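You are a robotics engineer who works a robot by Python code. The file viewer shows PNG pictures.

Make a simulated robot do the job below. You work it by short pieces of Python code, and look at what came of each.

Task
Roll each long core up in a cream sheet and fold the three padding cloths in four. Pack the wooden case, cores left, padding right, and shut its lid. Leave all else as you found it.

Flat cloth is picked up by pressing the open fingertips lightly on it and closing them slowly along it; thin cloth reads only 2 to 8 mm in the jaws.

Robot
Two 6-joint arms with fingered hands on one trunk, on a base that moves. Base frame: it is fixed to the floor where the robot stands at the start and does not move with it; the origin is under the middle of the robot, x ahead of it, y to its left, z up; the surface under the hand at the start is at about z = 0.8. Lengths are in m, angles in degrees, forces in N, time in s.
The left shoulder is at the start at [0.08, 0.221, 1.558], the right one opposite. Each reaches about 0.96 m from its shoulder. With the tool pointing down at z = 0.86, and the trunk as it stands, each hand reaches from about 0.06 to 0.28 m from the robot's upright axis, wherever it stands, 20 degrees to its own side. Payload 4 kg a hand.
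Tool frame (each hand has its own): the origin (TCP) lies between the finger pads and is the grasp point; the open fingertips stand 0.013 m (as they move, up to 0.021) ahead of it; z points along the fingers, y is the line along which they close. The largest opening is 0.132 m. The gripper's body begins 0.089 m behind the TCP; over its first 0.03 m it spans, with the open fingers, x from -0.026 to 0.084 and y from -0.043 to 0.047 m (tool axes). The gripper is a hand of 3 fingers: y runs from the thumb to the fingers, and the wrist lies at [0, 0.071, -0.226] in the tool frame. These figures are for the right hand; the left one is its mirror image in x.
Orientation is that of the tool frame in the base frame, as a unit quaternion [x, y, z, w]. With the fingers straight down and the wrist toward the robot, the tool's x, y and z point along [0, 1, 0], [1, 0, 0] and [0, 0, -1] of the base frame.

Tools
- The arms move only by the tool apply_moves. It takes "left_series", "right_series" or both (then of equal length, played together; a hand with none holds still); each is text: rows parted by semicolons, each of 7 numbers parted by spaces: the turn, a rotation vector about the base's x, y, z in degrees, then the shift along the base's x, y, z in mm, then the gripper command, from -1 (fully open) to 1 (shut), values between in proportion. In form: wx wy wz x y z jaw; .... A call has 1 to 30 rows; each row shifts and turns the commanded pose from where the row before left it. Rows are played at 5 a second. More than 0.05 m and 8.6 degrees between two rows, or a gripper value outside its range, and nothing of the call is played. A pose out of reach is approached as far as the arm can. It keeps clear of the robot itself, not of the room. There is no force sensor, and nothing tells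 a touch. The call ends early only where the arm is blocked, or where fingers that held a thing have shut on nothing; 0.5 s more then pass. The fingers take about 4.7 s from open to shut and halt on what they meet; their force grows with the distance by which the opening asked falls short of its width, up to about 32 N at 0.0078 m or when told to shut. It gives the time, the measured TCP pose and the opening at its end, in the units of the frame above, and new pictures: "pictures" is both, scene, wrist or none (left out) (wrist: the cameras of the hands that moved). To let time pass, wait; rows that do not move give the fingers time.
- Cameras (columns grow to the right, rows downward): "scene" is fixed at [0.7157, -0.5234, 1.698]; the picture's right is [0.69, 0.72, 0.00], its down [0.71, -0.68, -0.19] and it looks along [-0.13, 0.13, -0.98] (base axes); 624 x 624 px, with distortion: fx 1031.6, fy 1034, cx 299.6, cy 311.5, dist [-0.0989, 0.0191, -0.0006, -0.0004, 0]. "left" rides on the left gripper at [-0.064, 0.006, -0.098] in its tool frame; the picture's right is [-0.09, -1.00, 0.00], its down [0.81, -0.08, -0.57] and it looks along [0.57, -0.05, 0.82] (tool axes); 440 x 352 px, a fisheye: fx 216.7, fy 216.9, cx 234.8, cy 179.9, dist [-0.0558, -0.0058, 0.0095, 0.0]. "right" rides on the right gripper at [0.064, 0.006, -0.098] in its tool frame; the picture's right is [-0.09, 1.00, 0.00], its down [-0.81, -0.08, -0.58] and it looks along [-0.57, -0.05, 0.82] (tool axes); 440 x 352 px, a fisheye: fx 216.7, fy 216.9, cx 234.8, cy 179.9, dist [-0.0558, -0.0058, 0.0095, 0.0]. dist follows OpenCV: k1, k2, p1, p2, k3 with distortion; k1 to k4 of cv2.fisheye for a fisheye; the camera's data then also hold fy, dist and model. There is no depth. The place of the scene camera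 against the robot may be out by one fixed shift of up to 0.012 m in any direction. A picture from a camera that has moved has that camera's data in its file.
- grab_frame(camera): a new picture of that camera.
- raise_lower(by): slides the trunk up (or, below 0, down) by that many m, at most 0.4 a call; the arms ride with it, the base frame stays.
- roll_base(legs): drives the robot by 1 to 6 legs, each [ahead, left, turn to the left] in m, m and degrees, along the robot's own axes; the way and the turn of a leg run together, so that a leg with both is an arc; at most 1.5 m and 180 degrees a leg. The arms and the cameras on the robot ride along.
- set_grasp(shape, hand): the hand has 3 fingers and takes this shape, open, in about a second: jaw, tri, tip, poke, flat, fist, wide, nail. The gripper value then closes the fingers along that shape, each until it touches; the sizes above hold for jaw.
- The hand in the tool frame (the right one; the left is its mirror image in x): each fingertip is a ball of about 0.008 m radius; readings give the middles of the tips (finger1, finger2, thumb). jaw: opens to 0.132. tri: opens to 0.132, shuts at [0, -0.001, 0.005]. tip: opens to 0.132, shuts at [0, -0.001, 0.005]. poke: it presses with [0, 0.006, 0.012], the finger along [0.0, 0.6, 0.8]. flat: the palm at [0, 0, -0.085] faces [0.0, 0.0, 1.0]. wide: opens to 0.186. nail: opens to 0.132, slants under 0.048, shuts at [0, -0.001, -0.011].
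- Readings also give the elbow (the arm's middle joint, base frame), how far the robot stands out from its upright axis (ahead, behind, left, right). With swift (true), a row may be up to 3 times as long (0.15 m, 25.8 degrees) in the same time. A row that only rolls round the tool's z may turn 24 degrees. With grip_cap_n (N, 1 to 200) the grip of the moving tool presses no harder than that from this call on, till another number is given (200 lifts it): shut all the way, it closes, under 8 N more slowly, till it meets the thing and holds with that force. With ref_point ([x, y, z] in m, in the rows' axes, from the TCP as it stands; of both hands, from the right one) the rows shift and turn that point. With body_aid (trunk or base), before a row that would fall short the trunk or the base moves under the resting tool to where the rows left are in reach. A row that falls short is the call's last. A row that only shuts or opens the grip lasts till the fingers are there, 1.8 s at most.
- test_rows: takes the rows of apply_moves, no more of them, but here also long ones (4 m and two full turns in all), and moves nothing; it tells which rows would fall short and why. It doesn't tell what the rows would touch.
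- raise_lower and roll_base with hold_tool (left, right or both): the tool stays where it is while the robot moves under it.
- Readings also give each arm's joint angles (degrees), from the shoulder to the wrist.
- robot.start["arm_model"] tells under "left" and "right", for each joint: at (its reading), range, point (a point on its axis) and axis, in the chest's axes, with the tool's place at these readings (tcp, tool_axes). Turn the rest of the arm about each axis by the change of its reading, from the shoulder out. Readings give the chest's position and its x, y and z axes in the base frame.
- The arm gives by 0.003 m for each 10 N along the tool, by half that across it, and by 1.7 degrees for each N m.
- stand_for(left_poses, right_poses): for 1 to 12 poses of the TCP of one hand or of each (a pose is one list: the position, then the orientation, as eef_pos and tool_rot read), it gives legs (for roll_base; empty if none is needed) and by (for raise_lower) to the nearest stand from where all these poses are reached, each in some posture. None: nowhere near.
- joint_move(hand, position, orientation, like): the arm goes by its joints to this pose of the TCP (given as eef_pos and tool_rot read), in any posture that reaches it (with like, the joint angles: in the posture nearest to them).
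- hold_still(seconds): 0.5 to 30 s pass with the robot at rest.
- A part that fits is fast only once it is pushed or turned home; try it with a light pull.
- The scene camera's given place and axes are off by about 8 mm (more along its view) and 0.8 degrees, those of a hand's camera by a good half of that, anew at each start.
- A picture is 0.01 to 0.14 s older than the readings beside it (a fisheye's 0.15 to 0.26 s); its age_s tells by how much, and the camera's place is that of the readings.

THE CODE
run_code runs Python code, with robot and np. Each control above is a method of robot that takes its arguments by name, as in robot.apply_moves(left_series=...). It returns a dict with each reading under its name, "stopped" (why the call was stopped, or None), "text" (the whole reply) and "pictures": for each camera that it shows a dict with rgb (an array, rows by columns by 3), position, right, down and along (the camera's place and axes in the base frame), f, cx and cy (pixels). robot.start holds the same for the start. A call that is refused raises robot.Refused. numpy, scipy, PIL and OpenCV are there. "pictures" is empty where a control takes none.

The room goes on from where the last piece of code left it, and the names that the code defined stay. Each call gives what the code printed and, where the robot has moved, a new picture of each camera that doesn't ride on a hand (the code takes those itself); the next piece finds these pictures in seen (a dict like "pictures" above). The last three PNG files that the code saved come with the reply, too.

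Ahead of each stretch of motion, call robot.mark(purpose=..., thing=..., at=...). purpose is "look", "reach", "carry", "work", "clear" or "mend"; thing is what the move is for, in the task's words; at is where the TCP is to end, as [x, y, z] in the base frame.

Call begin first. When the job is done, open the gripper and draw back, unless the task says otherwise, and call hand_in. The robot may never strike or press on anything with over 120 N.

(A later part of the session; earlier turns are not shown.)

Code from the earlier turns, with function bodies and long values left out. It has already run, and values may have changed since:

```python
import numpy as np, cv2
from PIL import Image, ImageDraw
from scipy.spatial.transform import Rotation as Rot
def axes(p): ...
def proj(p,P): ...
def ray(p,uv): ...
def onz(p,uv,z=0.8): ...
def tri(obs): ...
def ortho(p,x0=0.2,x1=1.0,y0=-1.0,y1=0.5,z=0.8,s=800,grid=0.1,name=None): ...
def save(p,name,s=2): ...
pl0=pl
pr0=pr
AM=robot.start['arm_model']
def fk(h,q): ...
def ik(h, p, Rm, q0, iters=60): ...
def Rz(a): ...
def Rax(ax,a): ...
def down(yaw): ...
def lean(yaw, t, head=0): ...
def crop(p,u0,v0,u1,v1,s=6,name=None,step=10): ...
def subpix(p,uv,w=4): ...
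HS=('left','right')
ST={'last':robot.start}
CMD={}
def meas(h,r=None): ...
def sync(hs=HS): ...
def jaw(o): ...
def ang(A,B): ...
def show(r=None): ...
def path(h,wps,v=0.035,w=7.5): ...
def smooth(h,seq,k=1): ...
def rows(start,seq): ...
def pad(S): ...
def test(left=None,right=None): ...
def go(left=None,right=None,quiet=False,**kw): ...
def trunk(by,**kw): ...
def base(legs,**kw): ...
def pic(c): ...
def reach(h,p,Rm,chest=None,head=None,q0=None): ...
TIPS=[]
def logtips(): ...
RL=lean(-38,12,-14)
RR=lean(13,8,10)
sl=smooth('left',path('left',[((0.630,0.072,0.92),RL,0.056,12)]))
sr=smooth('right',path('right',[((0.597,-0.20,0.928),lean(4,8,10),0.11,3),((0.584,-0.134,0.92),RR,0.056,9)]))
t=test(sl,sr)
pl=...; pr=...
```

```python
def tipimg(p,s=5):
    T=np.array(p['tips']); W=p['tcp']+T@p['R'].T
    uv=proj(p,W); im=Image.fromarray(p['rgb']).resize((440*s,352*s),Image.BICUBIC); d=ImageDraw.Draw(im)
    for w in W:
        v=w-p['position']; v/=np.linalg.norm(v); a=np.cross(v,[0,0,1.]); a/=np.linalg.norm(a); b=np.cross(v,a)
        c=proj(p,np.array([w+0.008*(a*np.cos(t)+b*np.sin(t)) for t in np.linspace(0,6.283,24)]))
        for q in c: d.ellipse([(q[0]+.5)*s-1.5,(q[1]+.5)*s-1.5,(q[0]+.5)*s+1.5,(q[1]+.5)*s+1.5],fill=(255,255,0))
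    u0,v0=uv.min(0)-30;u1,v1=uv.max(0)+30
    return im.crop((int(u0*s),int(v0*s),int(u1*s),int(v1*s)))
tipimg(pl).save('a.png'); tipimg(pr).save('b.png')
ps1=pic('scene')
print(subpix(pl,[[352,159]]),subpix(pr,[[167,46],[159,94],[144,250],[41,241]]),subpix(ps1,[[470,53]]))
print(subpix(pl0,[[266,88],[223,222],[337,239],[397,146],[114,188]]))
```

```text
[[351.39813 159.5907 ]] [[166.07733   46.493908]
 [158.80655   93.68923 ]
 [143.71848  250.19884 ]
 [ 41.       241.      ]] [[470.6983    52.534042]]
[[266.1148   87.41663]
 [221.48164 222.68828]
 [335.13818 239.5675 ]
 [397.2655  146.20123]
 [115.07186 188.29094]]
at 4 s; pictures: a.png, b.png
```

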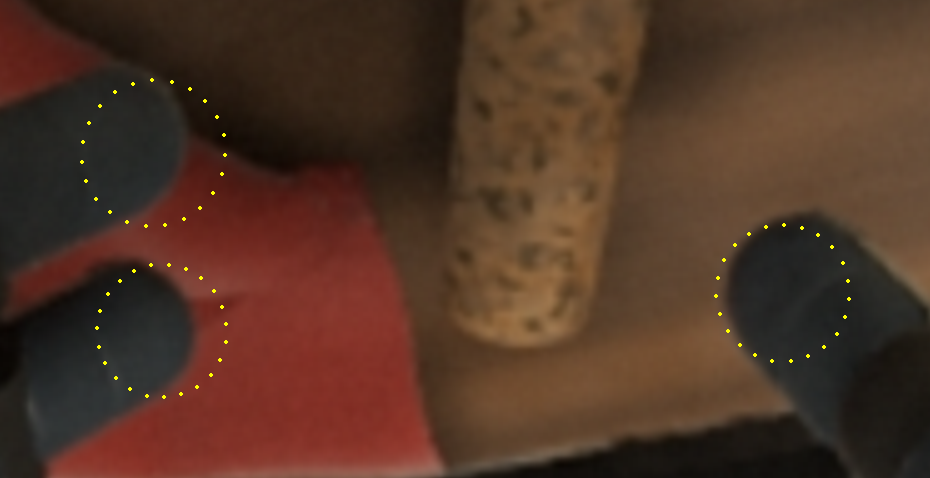

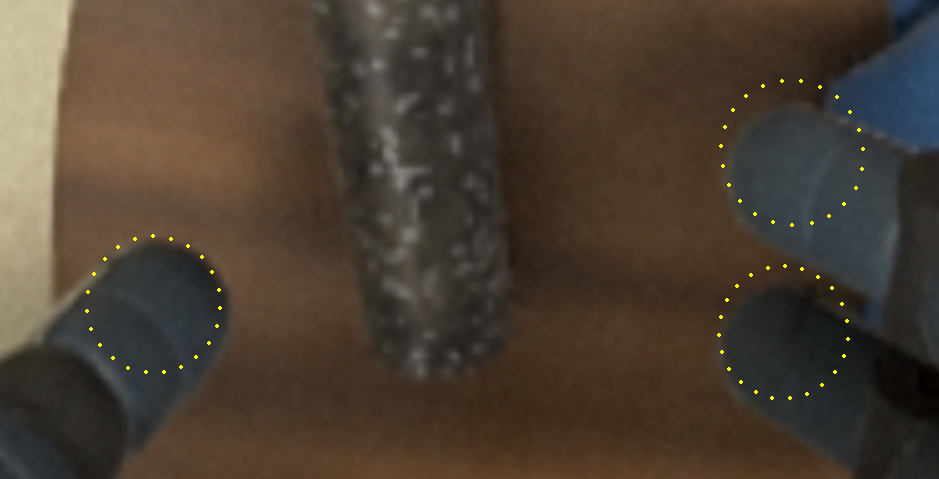

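```python
lib5=r'''
from scipy.optimize import least_squares
CAL={'left':np.zeros(6),'right':np.zeros(6),'scene':np.zeros(6),'zt':0.80}
def fix(p,c=None):
    raw=p.get('raw',p); c=CAL[raw['cam']] if c is None else c
    A=axes(raw); q=dict(raw); q['raw']=raw
    q['position']=np.asarray(raw['position'])+c[:3]@A
    A2=Rot.from_rotvec(c[3:]).as_matrix().T@A
    q['right'],q['down'],q['along']=A2
    return q
OBS=[]; TOBS=[]
def solve(verbose=True):
    names=sorted({o[0] for o in OBS})
    x0=[np.mean([onz(fix(p),uv,CAL['zt'])[0,:2] for n,p,uv,s in OBS if n==m],0) for m in names]
    x0=np.r_[CAL['left'],CAL['right'],CAL['scene'],CAL['zt'],np.ravel(x0)]
    def f(x):
        C={'left':x[:6],'right':x[6:12],'scene':x[12:18]}; r=[]
        for n,p,uv,s in OBS:
            i=names.index(n); r+=list((proj(fix(p,C[p['cam']]),[x[19+2*i],x[20+2*i],x[18]])-uv)/s)
        for p,W,uv,s in TOBS: r+=list((proj(fix(p,C[p['cam']]),W)-uv)/s)
        for k,a,b in (('left',.003,.006),('right',.003,.006),('scene',.008,.011)):
            r+=list(C[k][:3]/a)+list(C[k][3:]/b)
        r.append((x[18]-ZP[0])/ZP[1]); return np.array(r)
    s=least_squares(f,x0,loss='soft_l1',x_scale=.01); x=s.x
    CAL.update(left=x[:6],right=x[6:12],scene=x[12:18],zt=x[18])
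    cov=np.linalg.inv(s.jac.T@s.jac)
    if verbose:
        for k in ('left','right','scene'): print(k,(CAL[k][:3]*1000).round(1),np.degrees(CAL[k][3:]).round(2))
        print('zt %.4f +- %.4f'%(x[18],cov[18,18]**.5))
        print({n:x[19+2*i:21+2*i].round(3).tolist() for i,n in enumerate(names)})
        print('res',s.fun[:2*len(OBS)+2*len(TOBS)].round(1))
ZP=[0.80,0.01]
'''
exec(lib5); open('lib_all.py','a').write(lib5)
OBS+=[('Bfl',pl0,(273.6,51.5),.7),('Bfl',pr0,(153.9,30.5),.7),('Bfl',pr,(158.8,93.7),.7),('Bfl',ps1,(470.7,52.5),.7),
('Bfr',pr0,(163.5,205.9),.7),('Bfr',pr,(143.7,250.2),.7),('Bfr',ps1,(245.1,194.4),.7),
('Afr',pl0,(266.1,87.4),.7),('Afr',pr,(166.1,46.5),.7),
('Afl',pl0,(221.5,222.7),.7),('Afl',pl,(351.4,159.6),.7),
('Gfl',pr0,(181.6,238.5),1.),('Gfl',ps1,(190.4,260.0),.7)]
for p,offs in ((pl,[(-5,-2),(-4.5,-.5),(-.5,-.7)]),(pr,[(1.5,4),(0.8,3.5),(1.5,1.5)])):
    W=p['tcp']+np.array(p['tips'])@p['R'].T
    for w,o in zip(W,offs): TOBS.append((p,w,proj(p,w)+o,2.0))
solve()
a=ortho(fix(pl),0.5,0.78,-0.06,0.22,z=CAL['zt']+.015,s=2000,grid=.05);b=ortho(fix(pr),0.45,0.73,-0.28,0.0,z=CAL['zt']+.015,s=2000,grid=.05)
Image.fromarray(np.hstack([a,b])).save('a.png')
ortho(fix(pl0),0.18,0.62,-0.3,0.3,z=CAL['zt'],s=2000,grid=.05,name='b.png')
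ortho(fix(pr0),0.18,0.62,-0.5,0.0,z=CAL['zt'],s=2000,grid=.05,name='c.png')
```

```text
left [ 0.6 -0.7  7.5] [-0.64  0.27  0.1 ]
right [-0.4 -1.6  3.3] [-0.15  0.16 -0.38]
scene [-1.3 -1.3  0.2] [ 0.15 -0.14 -0.19]
zt 0.7979 +- 0.0030
{'Afl': [0.561, 0.184], 'Afr': [0.522, -0.068], 'Bfl': [0.519, -0.119], 'Bfr': [0.475, -0.367], 'Gfl': [0.486, -0.445]}
res [-0.   0.9 -0.6  0.3  0.9  0.4 -0.1 -0.1 -0.4  0.9  0.1 -0.8  0.1  0.1
  0.   0.3  0.1  0.2  2.9 -0.3 -0.6  0.4  0.2 -0.3 -0.1 -0.  -0.7 -0.6
 -0.6 -0.3  1.1 -0.5  0.3 -1.1  0.4 -0.5 -1.5  0. ]
at 4 s; pictures: a.png, b.png, c.png
```

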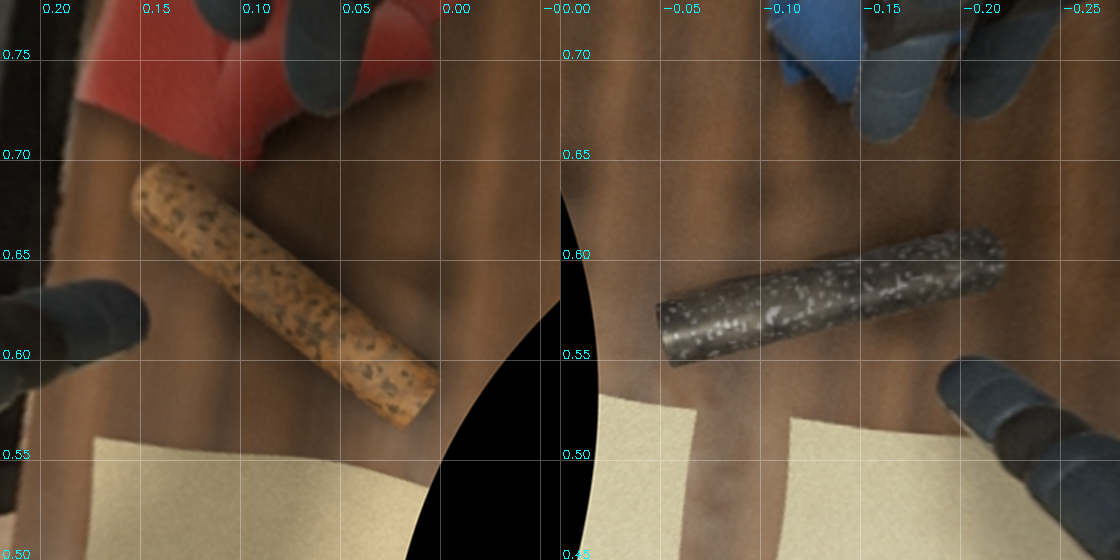

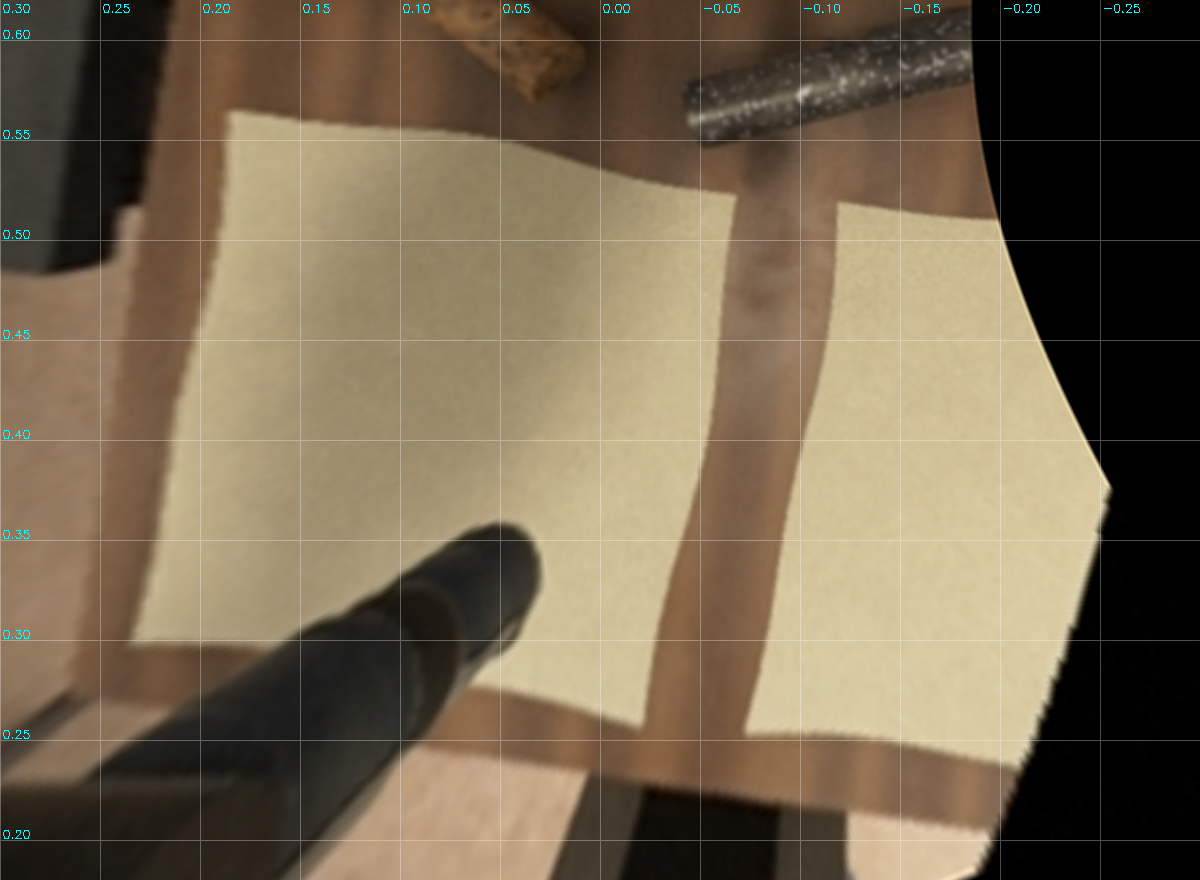

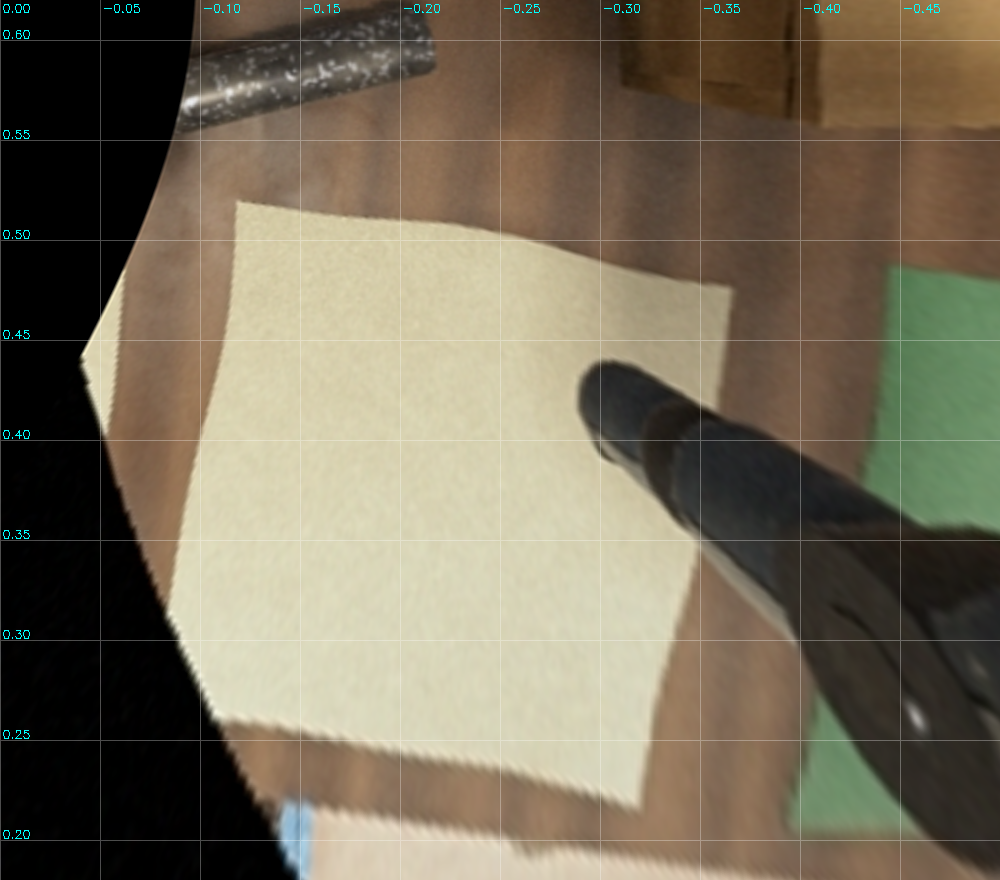

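```python
robot.mark(purpose='reach',thing='the two long cores',at=[0.580,-0.1315,0.822])
trunk(-0.083)
sl=path('left',[((0.6315,0.0765,0.8225),None,0.046,3)])
sr=path('right',[((0.5805,-0.1315,0.822),None,0.046,3)])
t=test(sl,sr)
if 'short' not in t['text']:
    go(sl,sr); logtips()
    pl=pic('left');pr=pic('right'); save(pl,'l.png'); save(pr,'r.png')
```

```text
t 5.5 stopped None base [-0.0015, -0.0009, 0.2] chest z 1.4757
left [0.6266 0.0735 0.8396] err mm [0. 0. 0.] ang 0.0 open 0.056 q [-18, 37, 0, 38, -14, -101, -18]
right [ 0.5816 -0.1325  0.8389] err mm [0. 0. 0.] ang 0.0 open 0.055 q [-11, 28, 0, 54, -2, -113, -2]
3 rows: every row is in reach
left fingertips at the last pose, as now bent (base frame): [[0.654, 0.045, 0.823], [0.668, 0.064, 0.825], [0.605, 0.099, 0.811]]
right fingertips at the last pose, as now bent (base frame): [[0.614, -0.113, 0.821], [0.619, -0.136, 0.821], [0.546, -0.141, 0.813]]
t 7.4 stopped None base [-0.0016, -0.0009, 0.2] chest z 1.4758
left [0.6314 0.0767 0.8214] err mm [-0.1  0.2 -1.1] ang 0.0 open 0.0466 q [-17, 42, 0, 26, -14, -94, -17]
right [ 0.581  -0.1326  0.8217] err mm [ 0.5 -1.1 -0.3] ang 0.2 open 0.045 q [-11, 29, 0, 49, -2, -110, -2]
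left 0.0466 [[-0.0128, 0.0305, 0.0047], [0.0121, 0.0314, 0.004], [-0.0006, -0.0323, 0.0036]]
right 0.045 [[0.0126, 0.0311, 0.0052], [-0.0117, 0.0306, 0.0051], [0.0002, -0.0318, 0.0039]]
at 7 s; pictures: scene, l.png, r.png
```

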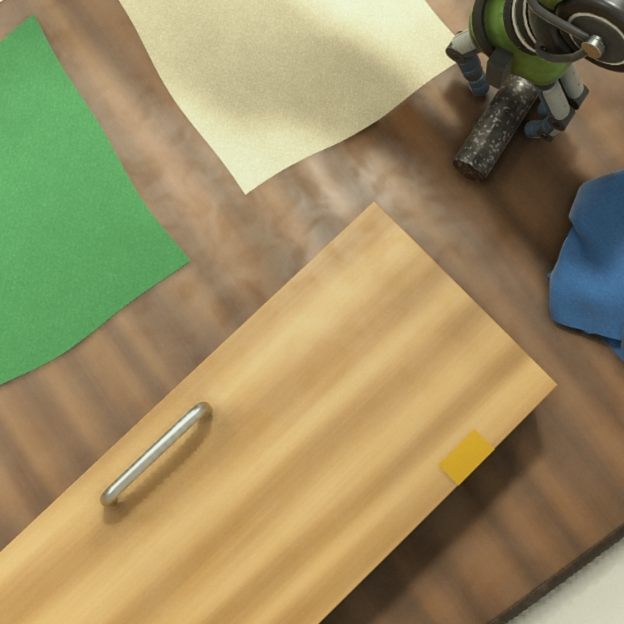

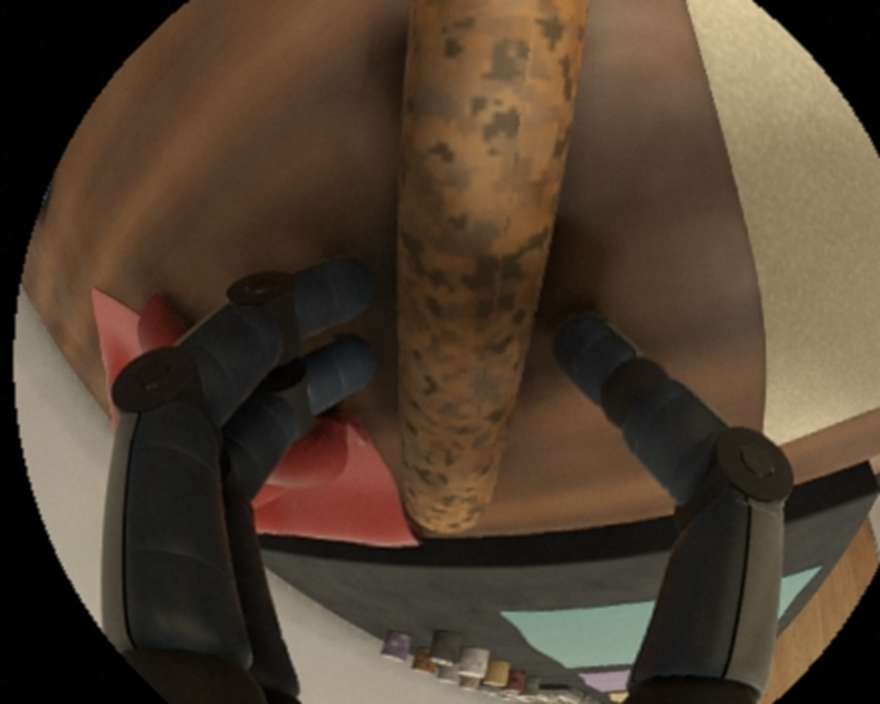

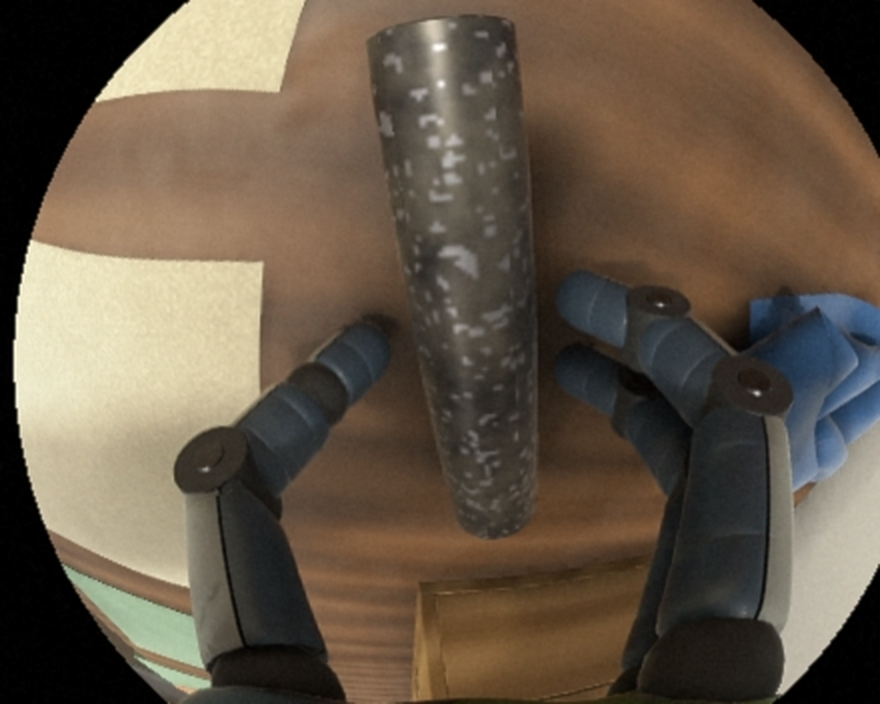

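```python
sync()
go(path('left',[(None,None,0.0,1)]),path('right',[(None,None,0.0,1)]),grip_cap_n=18); logtips()
ZG={h:meas(h)[0][2] for h in HS}
robot.mark(purpose='carry',thing='the two long cores to the cream sheets',at=[0.332,-0.212,0.826])
trunk(0.09); logtips()
RL2=Rz(28.3)@CMD['left'][1]; RR2=Rz(-22.6)@CMD['right'][1]
sl=smooth('left',path('left',[((0.55,0.082,0.875),Rz(10)@CMD['left'][1],None,4),((0.39,0.088,0.85),RL2,None,6),((0.371,0.091,0.835),None,None,2)]))
sr=smooth('right',path('right',[((0.51,-0.155,0.865),Rz(-8)@CMD['right'][1],None,4),((0.35,-0.208,0.85),RR2,None,6),((0.331,-0.212,0.835),None,None,2)]))
t=test(sl,sr)
pl=pic('left');pr=pic('right'); save(pl,'l.png'); save(pr,'r.png')
```

```text
t 8.9 stopped None base [-0.0016, -0.0009, 0.2] chest z 1.4757
left [0.6319 0.0764 0.8207] err mm [ 0.5 -0.3 -0.7] ang 0.1 open 0.0306 q [-17, 42, 0, 26, -14, -93, -17]
right [ 0.581  -0.1327  0.8211] err mm [ 0.  -0.1 -0.6] ang 0.0 open 0.0286 q [-11, 29, 0, 49, -2, -110, -2]
left 0.0306 [[-0.0121, 0.0236, 0.0055], [0.0118, 0.0238, 0.0047], [0.0001, -0.0225, 0.0022]]
right 0.0286 [[0.0117, 0.0233, 0.0046], [-0.0118, 0.0238, 0.0049], [0.0006, -0.0206, 0.004]]
t 10.7 stopped None base [-0.0016, -0.0009, 0.2] chest z 1.5653
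left [0.6328 0.076  0.9109] err mm [0. 0. 0.] ang 0.0 open 0.0302 q [-17, 42, 0, 27, -14, -94, -17]
right [ 0.5815 -0.1328  0.9115] err mm [0. 0. 0.] ang 0.0 open 0.0284 q [-11, 29, 0, 50, -2, -110, -2]
left 0.0302 [[-0.0121, 0.0236, 0.0055], [0.0118, 0.0238, 0.0047], [0.0001, -0.0225, 0.0022]]
right 0.0284 [[0.0117, 0.0233, 0.0046], [-0.0118, 0.0238, 0.0049], [-0.0005, -0.0216, 0.0045]]
12 rows: every row is in reach
left fingertips at the last pose, as now bent (base frame): [[0.391, 0.076, 0.834], [0.395, 0.099, 0.836], [0.349, 0.095, 0.828]]
right fingertips at the last pose, as now bent (base frame): [[0.355, -0.203, 0.834], [0.352, -0.227, 0.834], [0.309, -0.208, 0.828]]
at 11 s; pictures: scene, l.png, r.png
```

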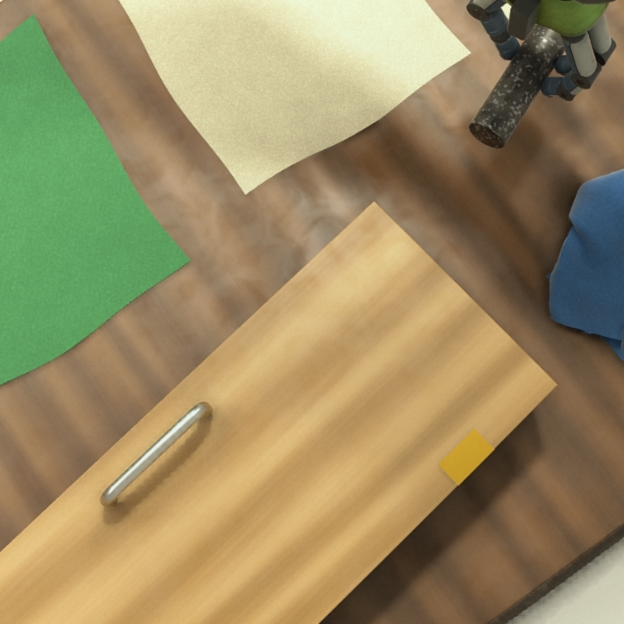

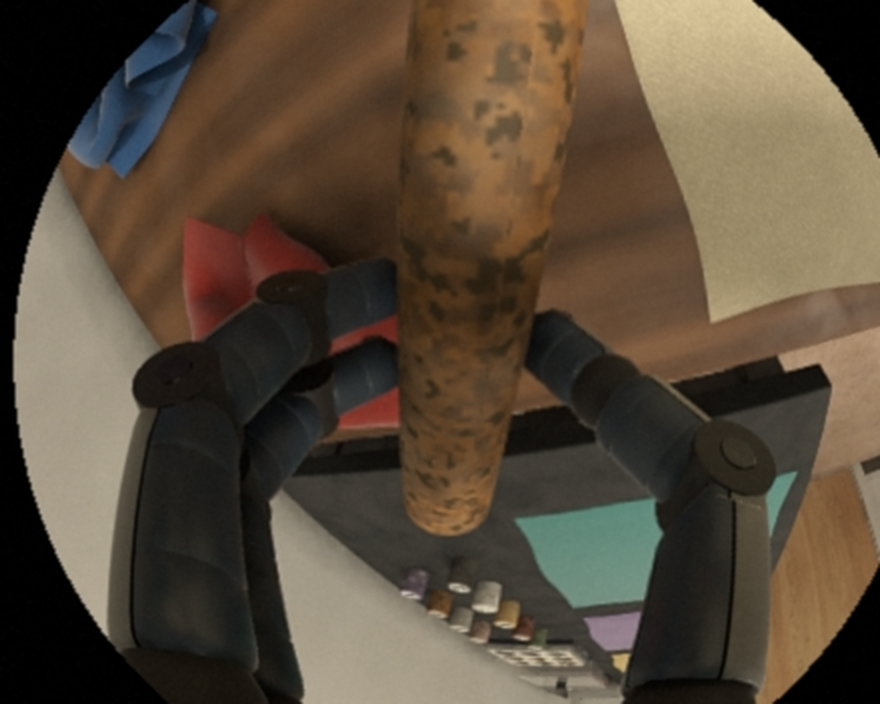

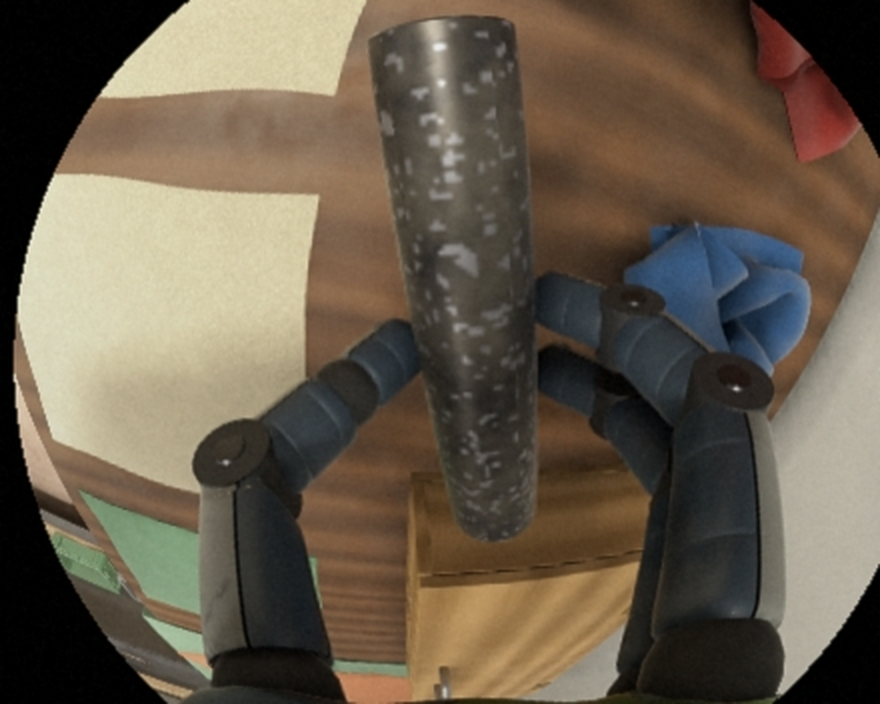

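```python
sl=smooth('left',path('left',[((0.55,0.082,0.875),Rz(10)@CMD['left'][1],None,4),((0.385,0.089,0.85),RL2,None,6),((0.371,0.091,0.834),None,None,2),((0.371,0.091,0.8265),None,None,2)]))
sr=smooth('right',path('right',[((0.51,-0.155,0.865),Rz(-8)@CMD['right'][1],None,4),((0.345,-0.209,0.85),RR2,None,6),((0.331,-0.212,0.834),None,None,2),((0.331,-0.212,0.8265),None,None,2)]))
go(sl,sr); logtips()
pl=pic('left');pr=pic('right'); save(pl,'l.png'); save(pr,'r.png')
a=ortho(fix(pl),0.2,0.6,-0.1,0.3,z=0.8,s=1500,grid=.05);b=ortho(fix(pr),0.17,0.57,-0.42,-0.02,z=0.8,s=1500,grid=.05)
Image.fromarray(np.hstack([a,b])).save('a.png')
```

```text
t 14.3 stopped None base [-0.0016, -0.0009, 0.2] chest z 1.5654
left [0.3681 0.0919 0.8284] err mm [-2.9  0.9  1.9] ang 0.3 open 0.03 q [-26, -2, 0, 77, 4, -104, 18]
right [ 0.3296 -0.2113  0.8277] err mm [-1.4  0.7  1.2] ang 0.3 open 0.0284 q [-1, -11, 0, 86, 6, -106, 11]
left 0.03 [[-0.0118, 0.0221, 0.0045], [0.0118, 0.0238, 0.0047], [0.0001, -0.0225, 0.0022]]
right 0.0284 [[0.0117, 0.0233, 0.0046], [-0.0118, 0.0228, 0.0058], [-0.0005, -0.0216, 0.0045]]
at 14 s; pictures: scene, l.png, r.png, a.png
```

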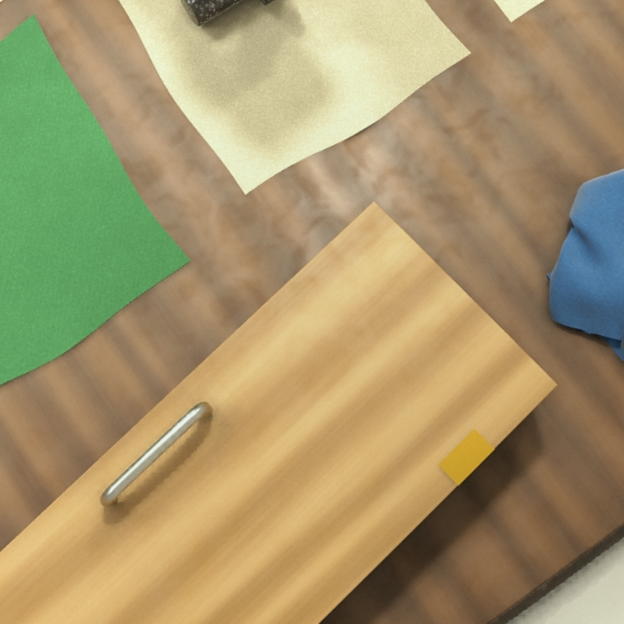

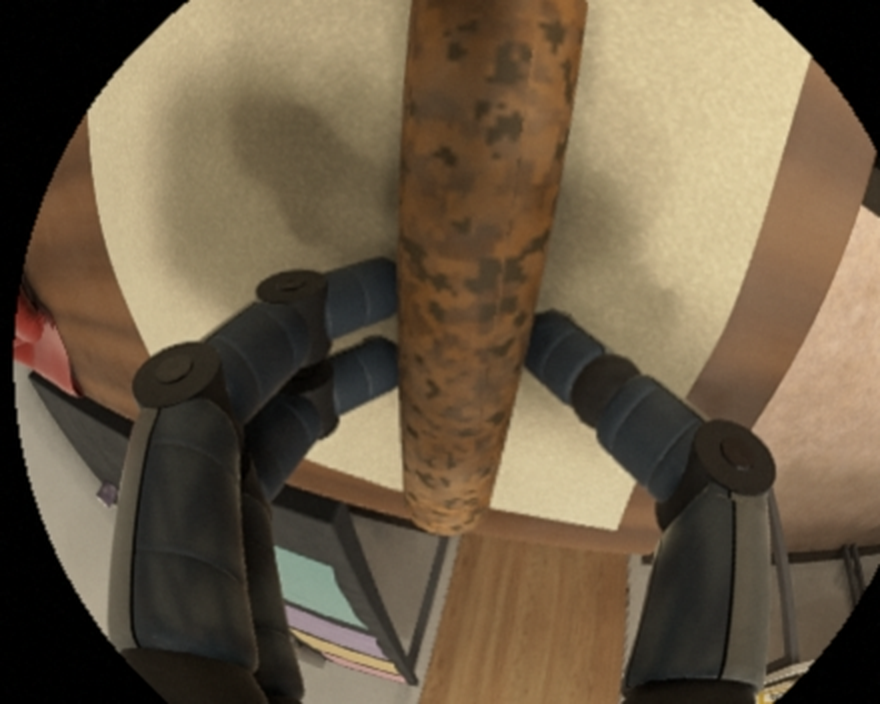

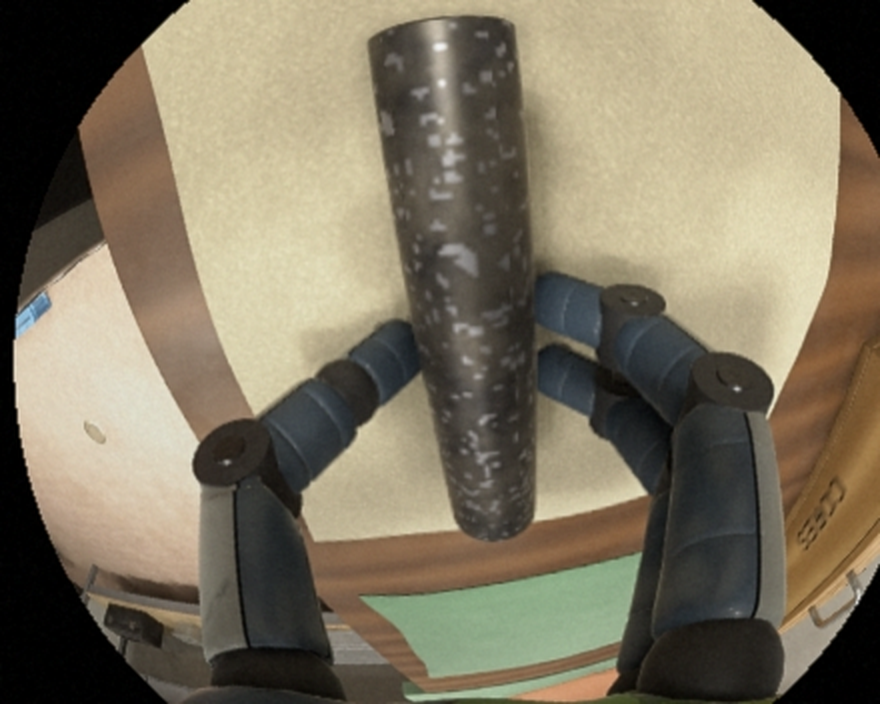

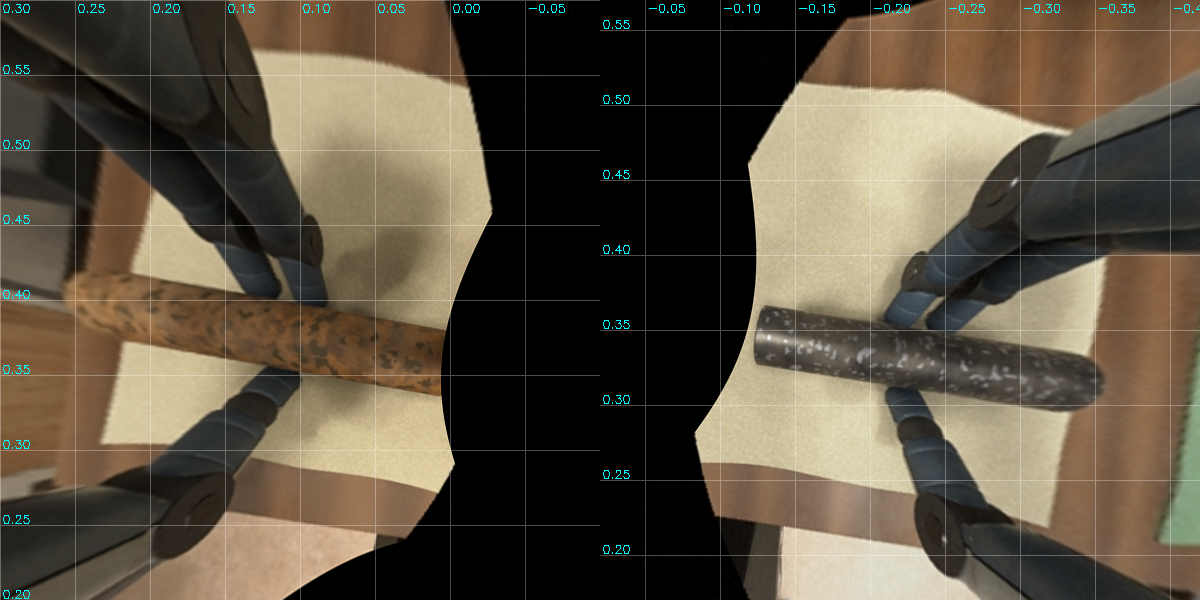

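```python
ps2=pic('scene')
a=subpix(pl,[[309,264]])[0]; b=subpix(pr,[[157,271]])[0]; c=subpix(pr0,[[52,190]],3)[0]; d=subpix(ps2,[[512,21]])[0]
print(a,b,c,d)
OBS+=[('Anl',pl,tuple(a),1.),('Anl',pl0,(335.1,239.6),1.),('Bnr',pr,tuple(b),1.),('Bnr',pr0,tuple(c),1.2),('Afr',ps2,tuple(d),.7)]
solve()
sync()
go(path('left',[((0.370,0.0915,0.8225),None,None,2)]),path('right',[((0.331,-0.2115,0.8228),None,None,2)])); logtips()
```

```text
[307.4739  264.82788] [155.38773 269.57996] [ 51.74111 189.62083] [510.63275   21.892752]
left [ 1.1 -0.8  7.7] [-0.67  0.09  0.19]
right [-0.2 -1.6  2.9] [-0.19  0.13 -0.41]
scene [-0.7 -2.   1.5] [ 0.17 -0.13 -0.29]
zt 0.7993 +- 0.0022
{'Afl': [0.562, 0.183], 'Afr': [0.523, -0.068], 'Anl': [0.304, 0.233], 'Bfl': [0.519, -0.118], 'Bfr': [0.476, -0.367], 'Bnr': [0.216, -0.318], 'Gfl': [0.486, -0.444]}
res [ 0.2  0.7 -1.   0.1  0.8  0.5  0.2  0.2 -0.5  0.9  0.3 -0.6  0.1  0.
  0.   0.3  0.4  0.2  3.1 -0.1 -0.7  0.3  0.2 -0.2 -0.1 -0.   0.3 -0.3
 -1.2  0.2  0.   0.  -0.1  0.  -0.3 -0.2 -0.9 -0.5 -0.7 -0.2  1.1 -0.5
  0.2 -1.1  0.2 -0.5 -1.5 -0. ]
t 16.1 stopped None base [-0.0016, -0.0009, 0.2] chest z 1.5654
left [0.3729 0.0908 0.8214] err mm [ 2.9 -0.7 -1.1] ang 0.4 open 0.03 q [-26, -1, 0, 75, 4, -102, 18]
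right [ 0.3315 -0.2116  0.8223] err mm [ 0.5 -0.1 -0.5] ang 0.0 open 0.0284 q [-1, -11, 0, 84, 6, -105, 11]
left 0.03 [[-0.0118, 0.0221, 0.0045], [0.0118, 0.0238, 0.0047], [0.0001, -0.0225, 0.0022]]
right 0.0284 [[0.0117, 0.0233, 0.0046], [-0.0118, 0.0228, 0.0058], [-0.0005, -0.0216, 0.0045]]
at 16 s; pictures: scene
```

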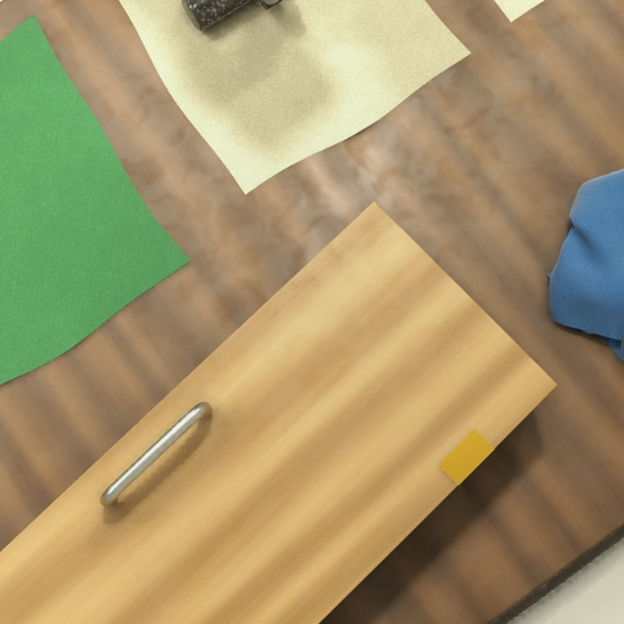

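```python
sync()
HD=-9.8
U=np.array([np.cos(np.radians(HD)),np.sin(np.radians(HD)),0]); V=np.array([-U[1],U[0],0]); Z=np.array([0,0,1.])
def P3(xy,z): return np.array([xy[0],xy[1],z])
robot.mark(purpose='clear',thing='the two long cores',at=[0.33,-0.21,0.858])
for h in HS: CMD[h][2]=0.03
go(path('left',[(None,None,0.036,1),(None,None,0.044,2)]),path('right',[(None,None,0.036,1),(None,None,0.044,2)]),quiet=True)
pL=P3((0.304,0.233),0)-0.021*V+0.036*U; pR=P3((0.260,-0.021),0)+0.021*V+0.036*U
Rp=lean(HD,1.5,HD)
cl=CMD['left'][0]; cr=CMD['right'][0]
sl=smooth('left',path('left',[(P3(cl,0.858),None,None,2),(P3(pL*0.8+cl*0.2,0.856),lean(HD,7,HD),0.040,6),(P3(pL,0.84),lean(HD,3,HD),None,2),(P3(pL,0.826),Rp,None,2)]))
sr=smooth('right',path('right',[(P3(cr,0.858),None,None,2),(P3(pR*0.9+cr*0.1,0.856),lean(HD,5,HD),0.040,6),(P3(pR,0.84),lean(HD,3,HD),None,2),(P3(pR,0.826),Rp,None,2)]))
t=test(sl,sr)
if 'short' not in t['text']:
    robot.mark(purpose='reach',thing='near edge of the left cream sheet',at=P3(pL,0.826).tolist())
    go(sl,sr); logtips()
    pl=pic('left');pr=pic('right'); save(pl,'l.png'); save(pr,'r.png')
    a=ortho(fix(pl),0.2,0.5,0.05,0.35,z=0.8,s=2000,grid=.05);b=ortho(fix(pr),0.2,0.5,-0.15,0.15,z=0.8,s=2000,grid=.05)
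    Image.fromarray(np.hstack([a,b])).save('a.png')
```

```text
12 rows: every row is in reach
left fingertips at the last pose, as now bent (base frame): [[0.363, 0.189, 0.821], [0.367, 0.213, 0.821], [0.306, 0.211, 0.821]]
right fingertips at the last pose, as now bent (base frame): [[0.33, 0.001, 0.822], [0.327, -0.023, 0.822], [0.269, -0.001, 0.821]]
t 20.8 stopped None base [-0.0016, -0.0009, 0.2] chest z 1.5654
left [0.3352 0.2061 0.826 ] err mm [-0.7 -0.1  0. ] ang 0.3 open 0.0388 q [-4, -6, 0, 79, -4, -112, -6]
right [ 0.2986 -0.0065  0.8262] err mm [-0.4 -0.1  0.2] ang 0.2 open 0.0397 q [-36, -1, 0, 74, 27, -101, 45]
left 0.0388 [[-0.0119, 0.0281, 0.0049], [0.0122, 0.0276, 0.0048], [0.0, -0.029, 0.0049]]
right 0.0397 [[0.0126, 0.0284, 0.0053], [-0.0121, 0.0276, 0.0049], [0.0001, -0.0298, 0.0042]]
at 21 s; pictures: scene, l.png, r.png, a.png
```

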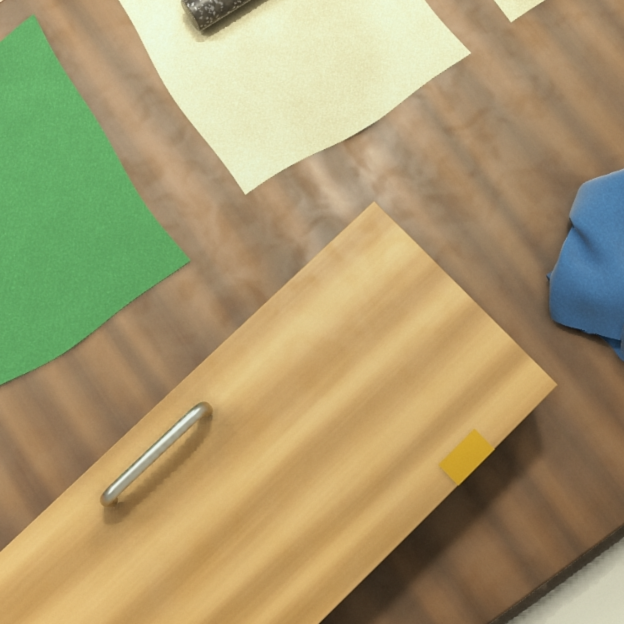

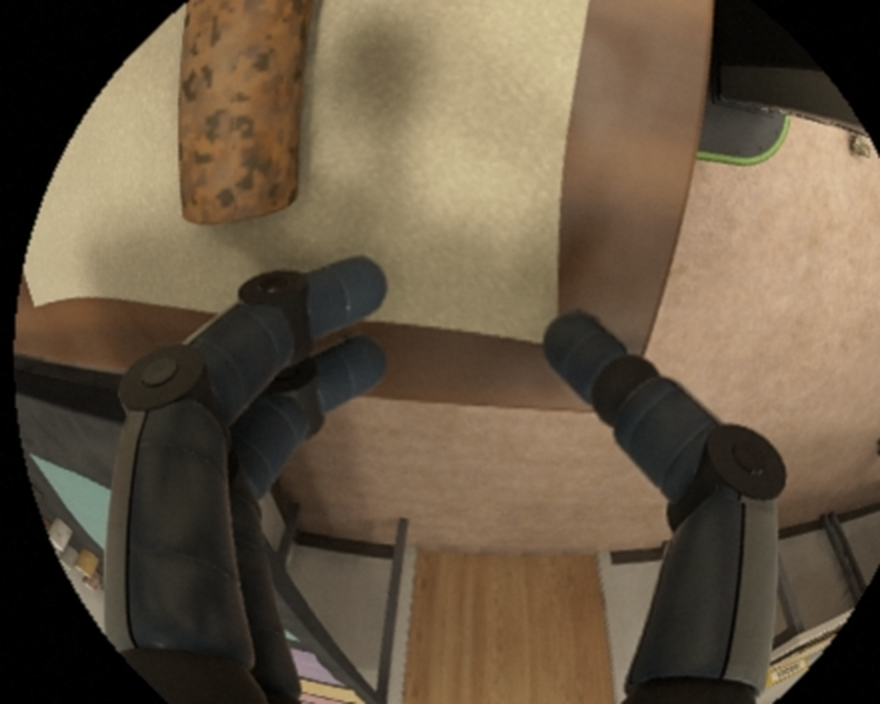

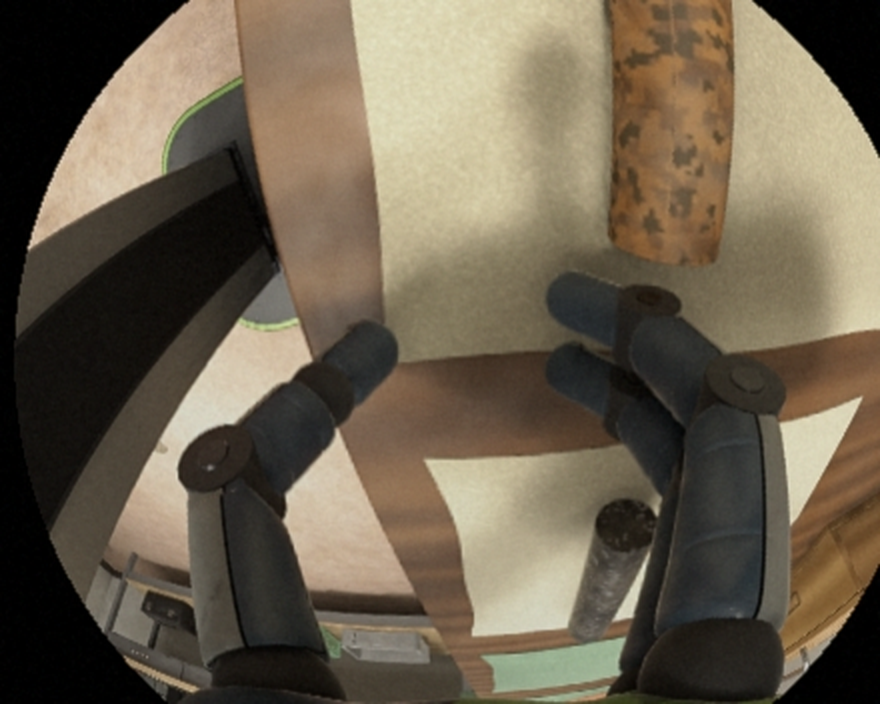

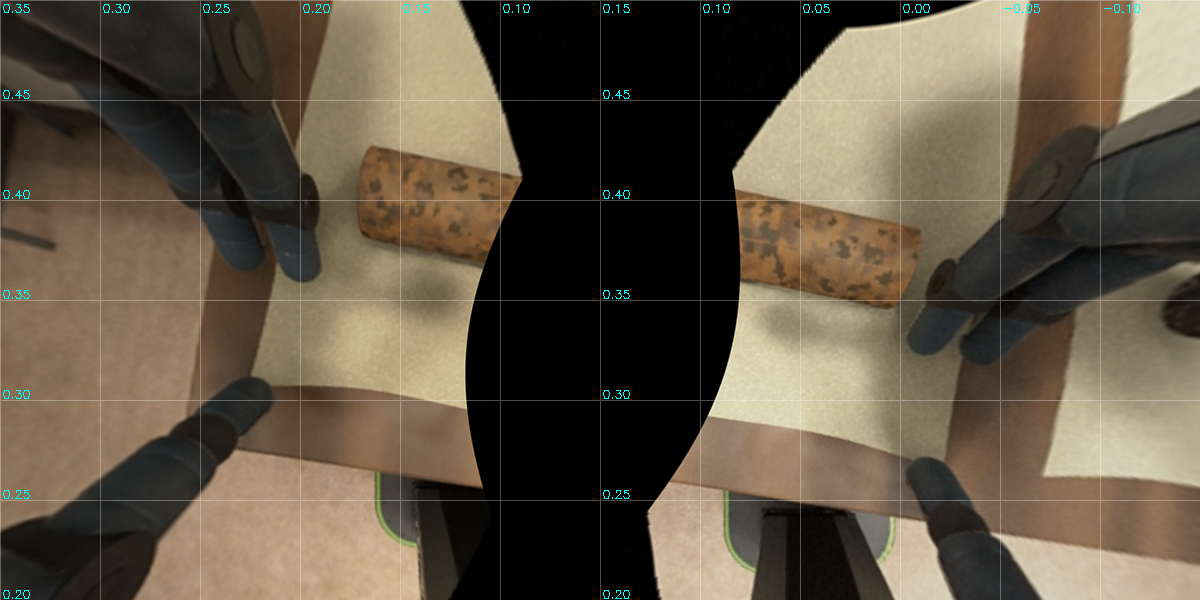

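```python
pL2=pL+0.009*U-0.006*V; pR2=pR+0.009*U-0.002*V
def tipsW(h,r=None):
    r=r or ST['last']; p,Rm=meas(h,r); return p+np.array(r[h+'_fingertips'])@Rm.T
go(path('left',[(P3(pL2,0.818),None,None,2),(P3(pL2,0.8125),None,None,3)]),path('right',[(P3(pR2,0.818),None,None,2),(P3(pR2,0.8125),None,None,3)])); logtips()
for h in HS: print(tipsW(h).round(4))
pl=pic('left');pr=pic('right'); save(pl,'l.png'); save(pr,'r.png')
```

```text
t 22.2 stopped None base [-0.0016, -0.0009, 0.2] chest z 1.5657
left [0.3428 0.1989 0.8147] err mm [-0.9  0.2  2.2] ang 0.4 open 0.041 q [-5, -3, 0, 74, -3, -110, -4]
right [ 0.3062 -0.0097  0.8155] err mm [-1.4  0.2  3. ] ang 0.3 open 0.0398 q [-35, 0, 0, 70, 26, -100, 42]
left 0.041 [[-0.0119, 0.0281, 0.0049], [0.0122, 0.0276, 0.0048], [0.0007, -0.0291, 0.003]]
right 0.0398 [[0.0126, 0.0284, 0.0053], [-0.0121, 0.0276, 0.0049], [-0.0001, -0.0287, 0.004]]
[[0.3685 0.1823 0.8104]
 [0.3722 0.2062 0.8104]
 [0.3143 0.2046 0.8111]]
[[ 0.3364 -0.0021  0.8108]
 [ 0.3315 -0.0263  0.8112]
 [ 0.278  -0.005   0.8109]]
at 22 s; pictures: scene, l.png, r.png
```

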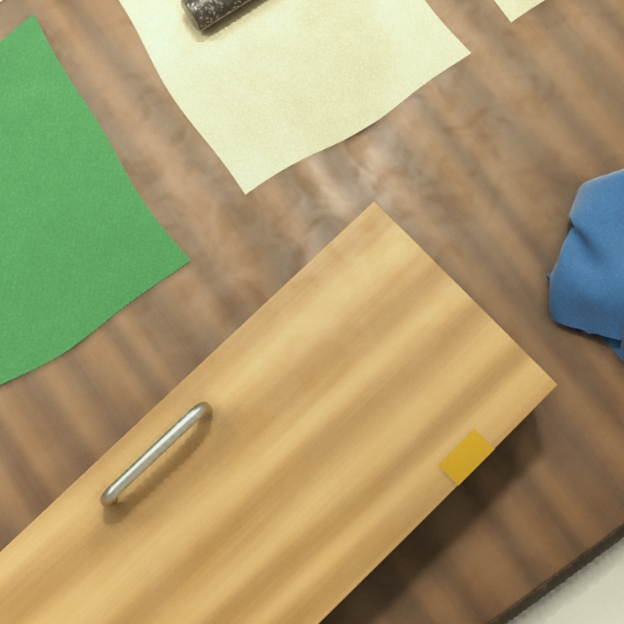

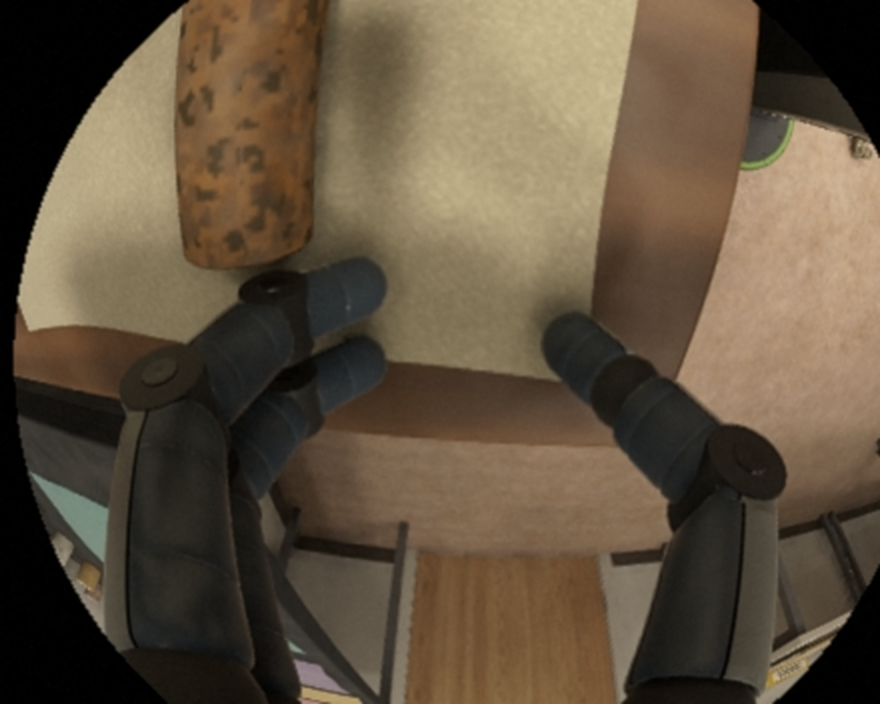

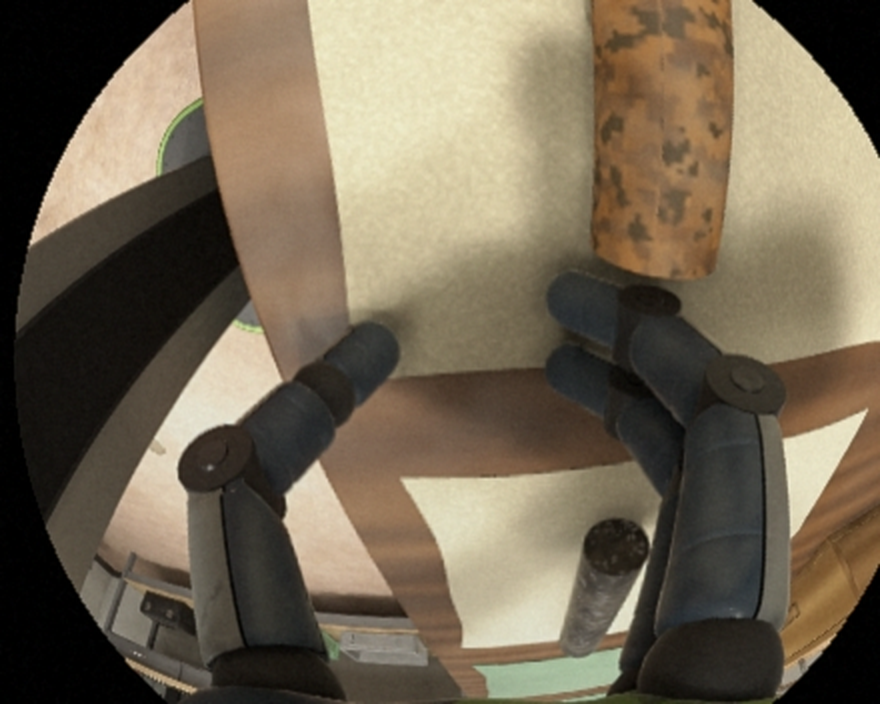

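```python
robot.mark(purpose='work',thing='pinch the near edge of the left cream sheet',at=P3(pL2+0.02*U,0.813).tolist())
go(path('left',[(P3(pL2+0.002*U,0.813),None,0.036,1),(P3(pL2+0.019*U,0.813),None,0.0,8),(None,None,None,2)]),
   path('right',[(P3(pR2+0.002*U,0.8135),None,0.036,1),(P3(pR2+0.019*U,0.8135),None,0.0,8),(None,None,None,2)])); logtips()
for h in HS: print(tipsW(h).round(4))
pl=pic('left');pr=pic('right'); save(pl,'l.png'); save(pr,'r.png')
```

```text
t 25.0 stopped None base [-0.0016, -0.0009, 0.2] chest z 1.5655
left [0.3616 0.1953 0.8152] err mm [-0.9 -0.2  2.2] ang 0.4 open 0.0 q [-6, 0, 0, 72, -3, -110, -4]
right [ 0.326  -0.0135  0.8155] err mm [-0.3 -0.3  2. ] ang 0.2 open 0.0 q [-33, 3, 0, 68, 25, -100, 40]
left 0.0 [[-0.0122, 0.0019, 0.0065], [0.0114, 0.0021, 0.005], [0.0006, -0.0039, 0.0043]]
right 0.0 [[0.0119, 0.0034, 0.006], [-0.0117, 0.0033, 0.0054], [0.0, -0.0076, 0.004]]
[[0.3615 0.1829 0.8088]
 [0.3657 0.2061 0.8102]
 [0.3579 0.1965 0.8108]]
[[ 0.3315 -0.0024  0.8096]
 [ 0.3274 -0.0256  0.8102]
 [ 0.3186 -0.0122  0.8113]]
at 26 s; pictures: scene, l.png, r.png
```

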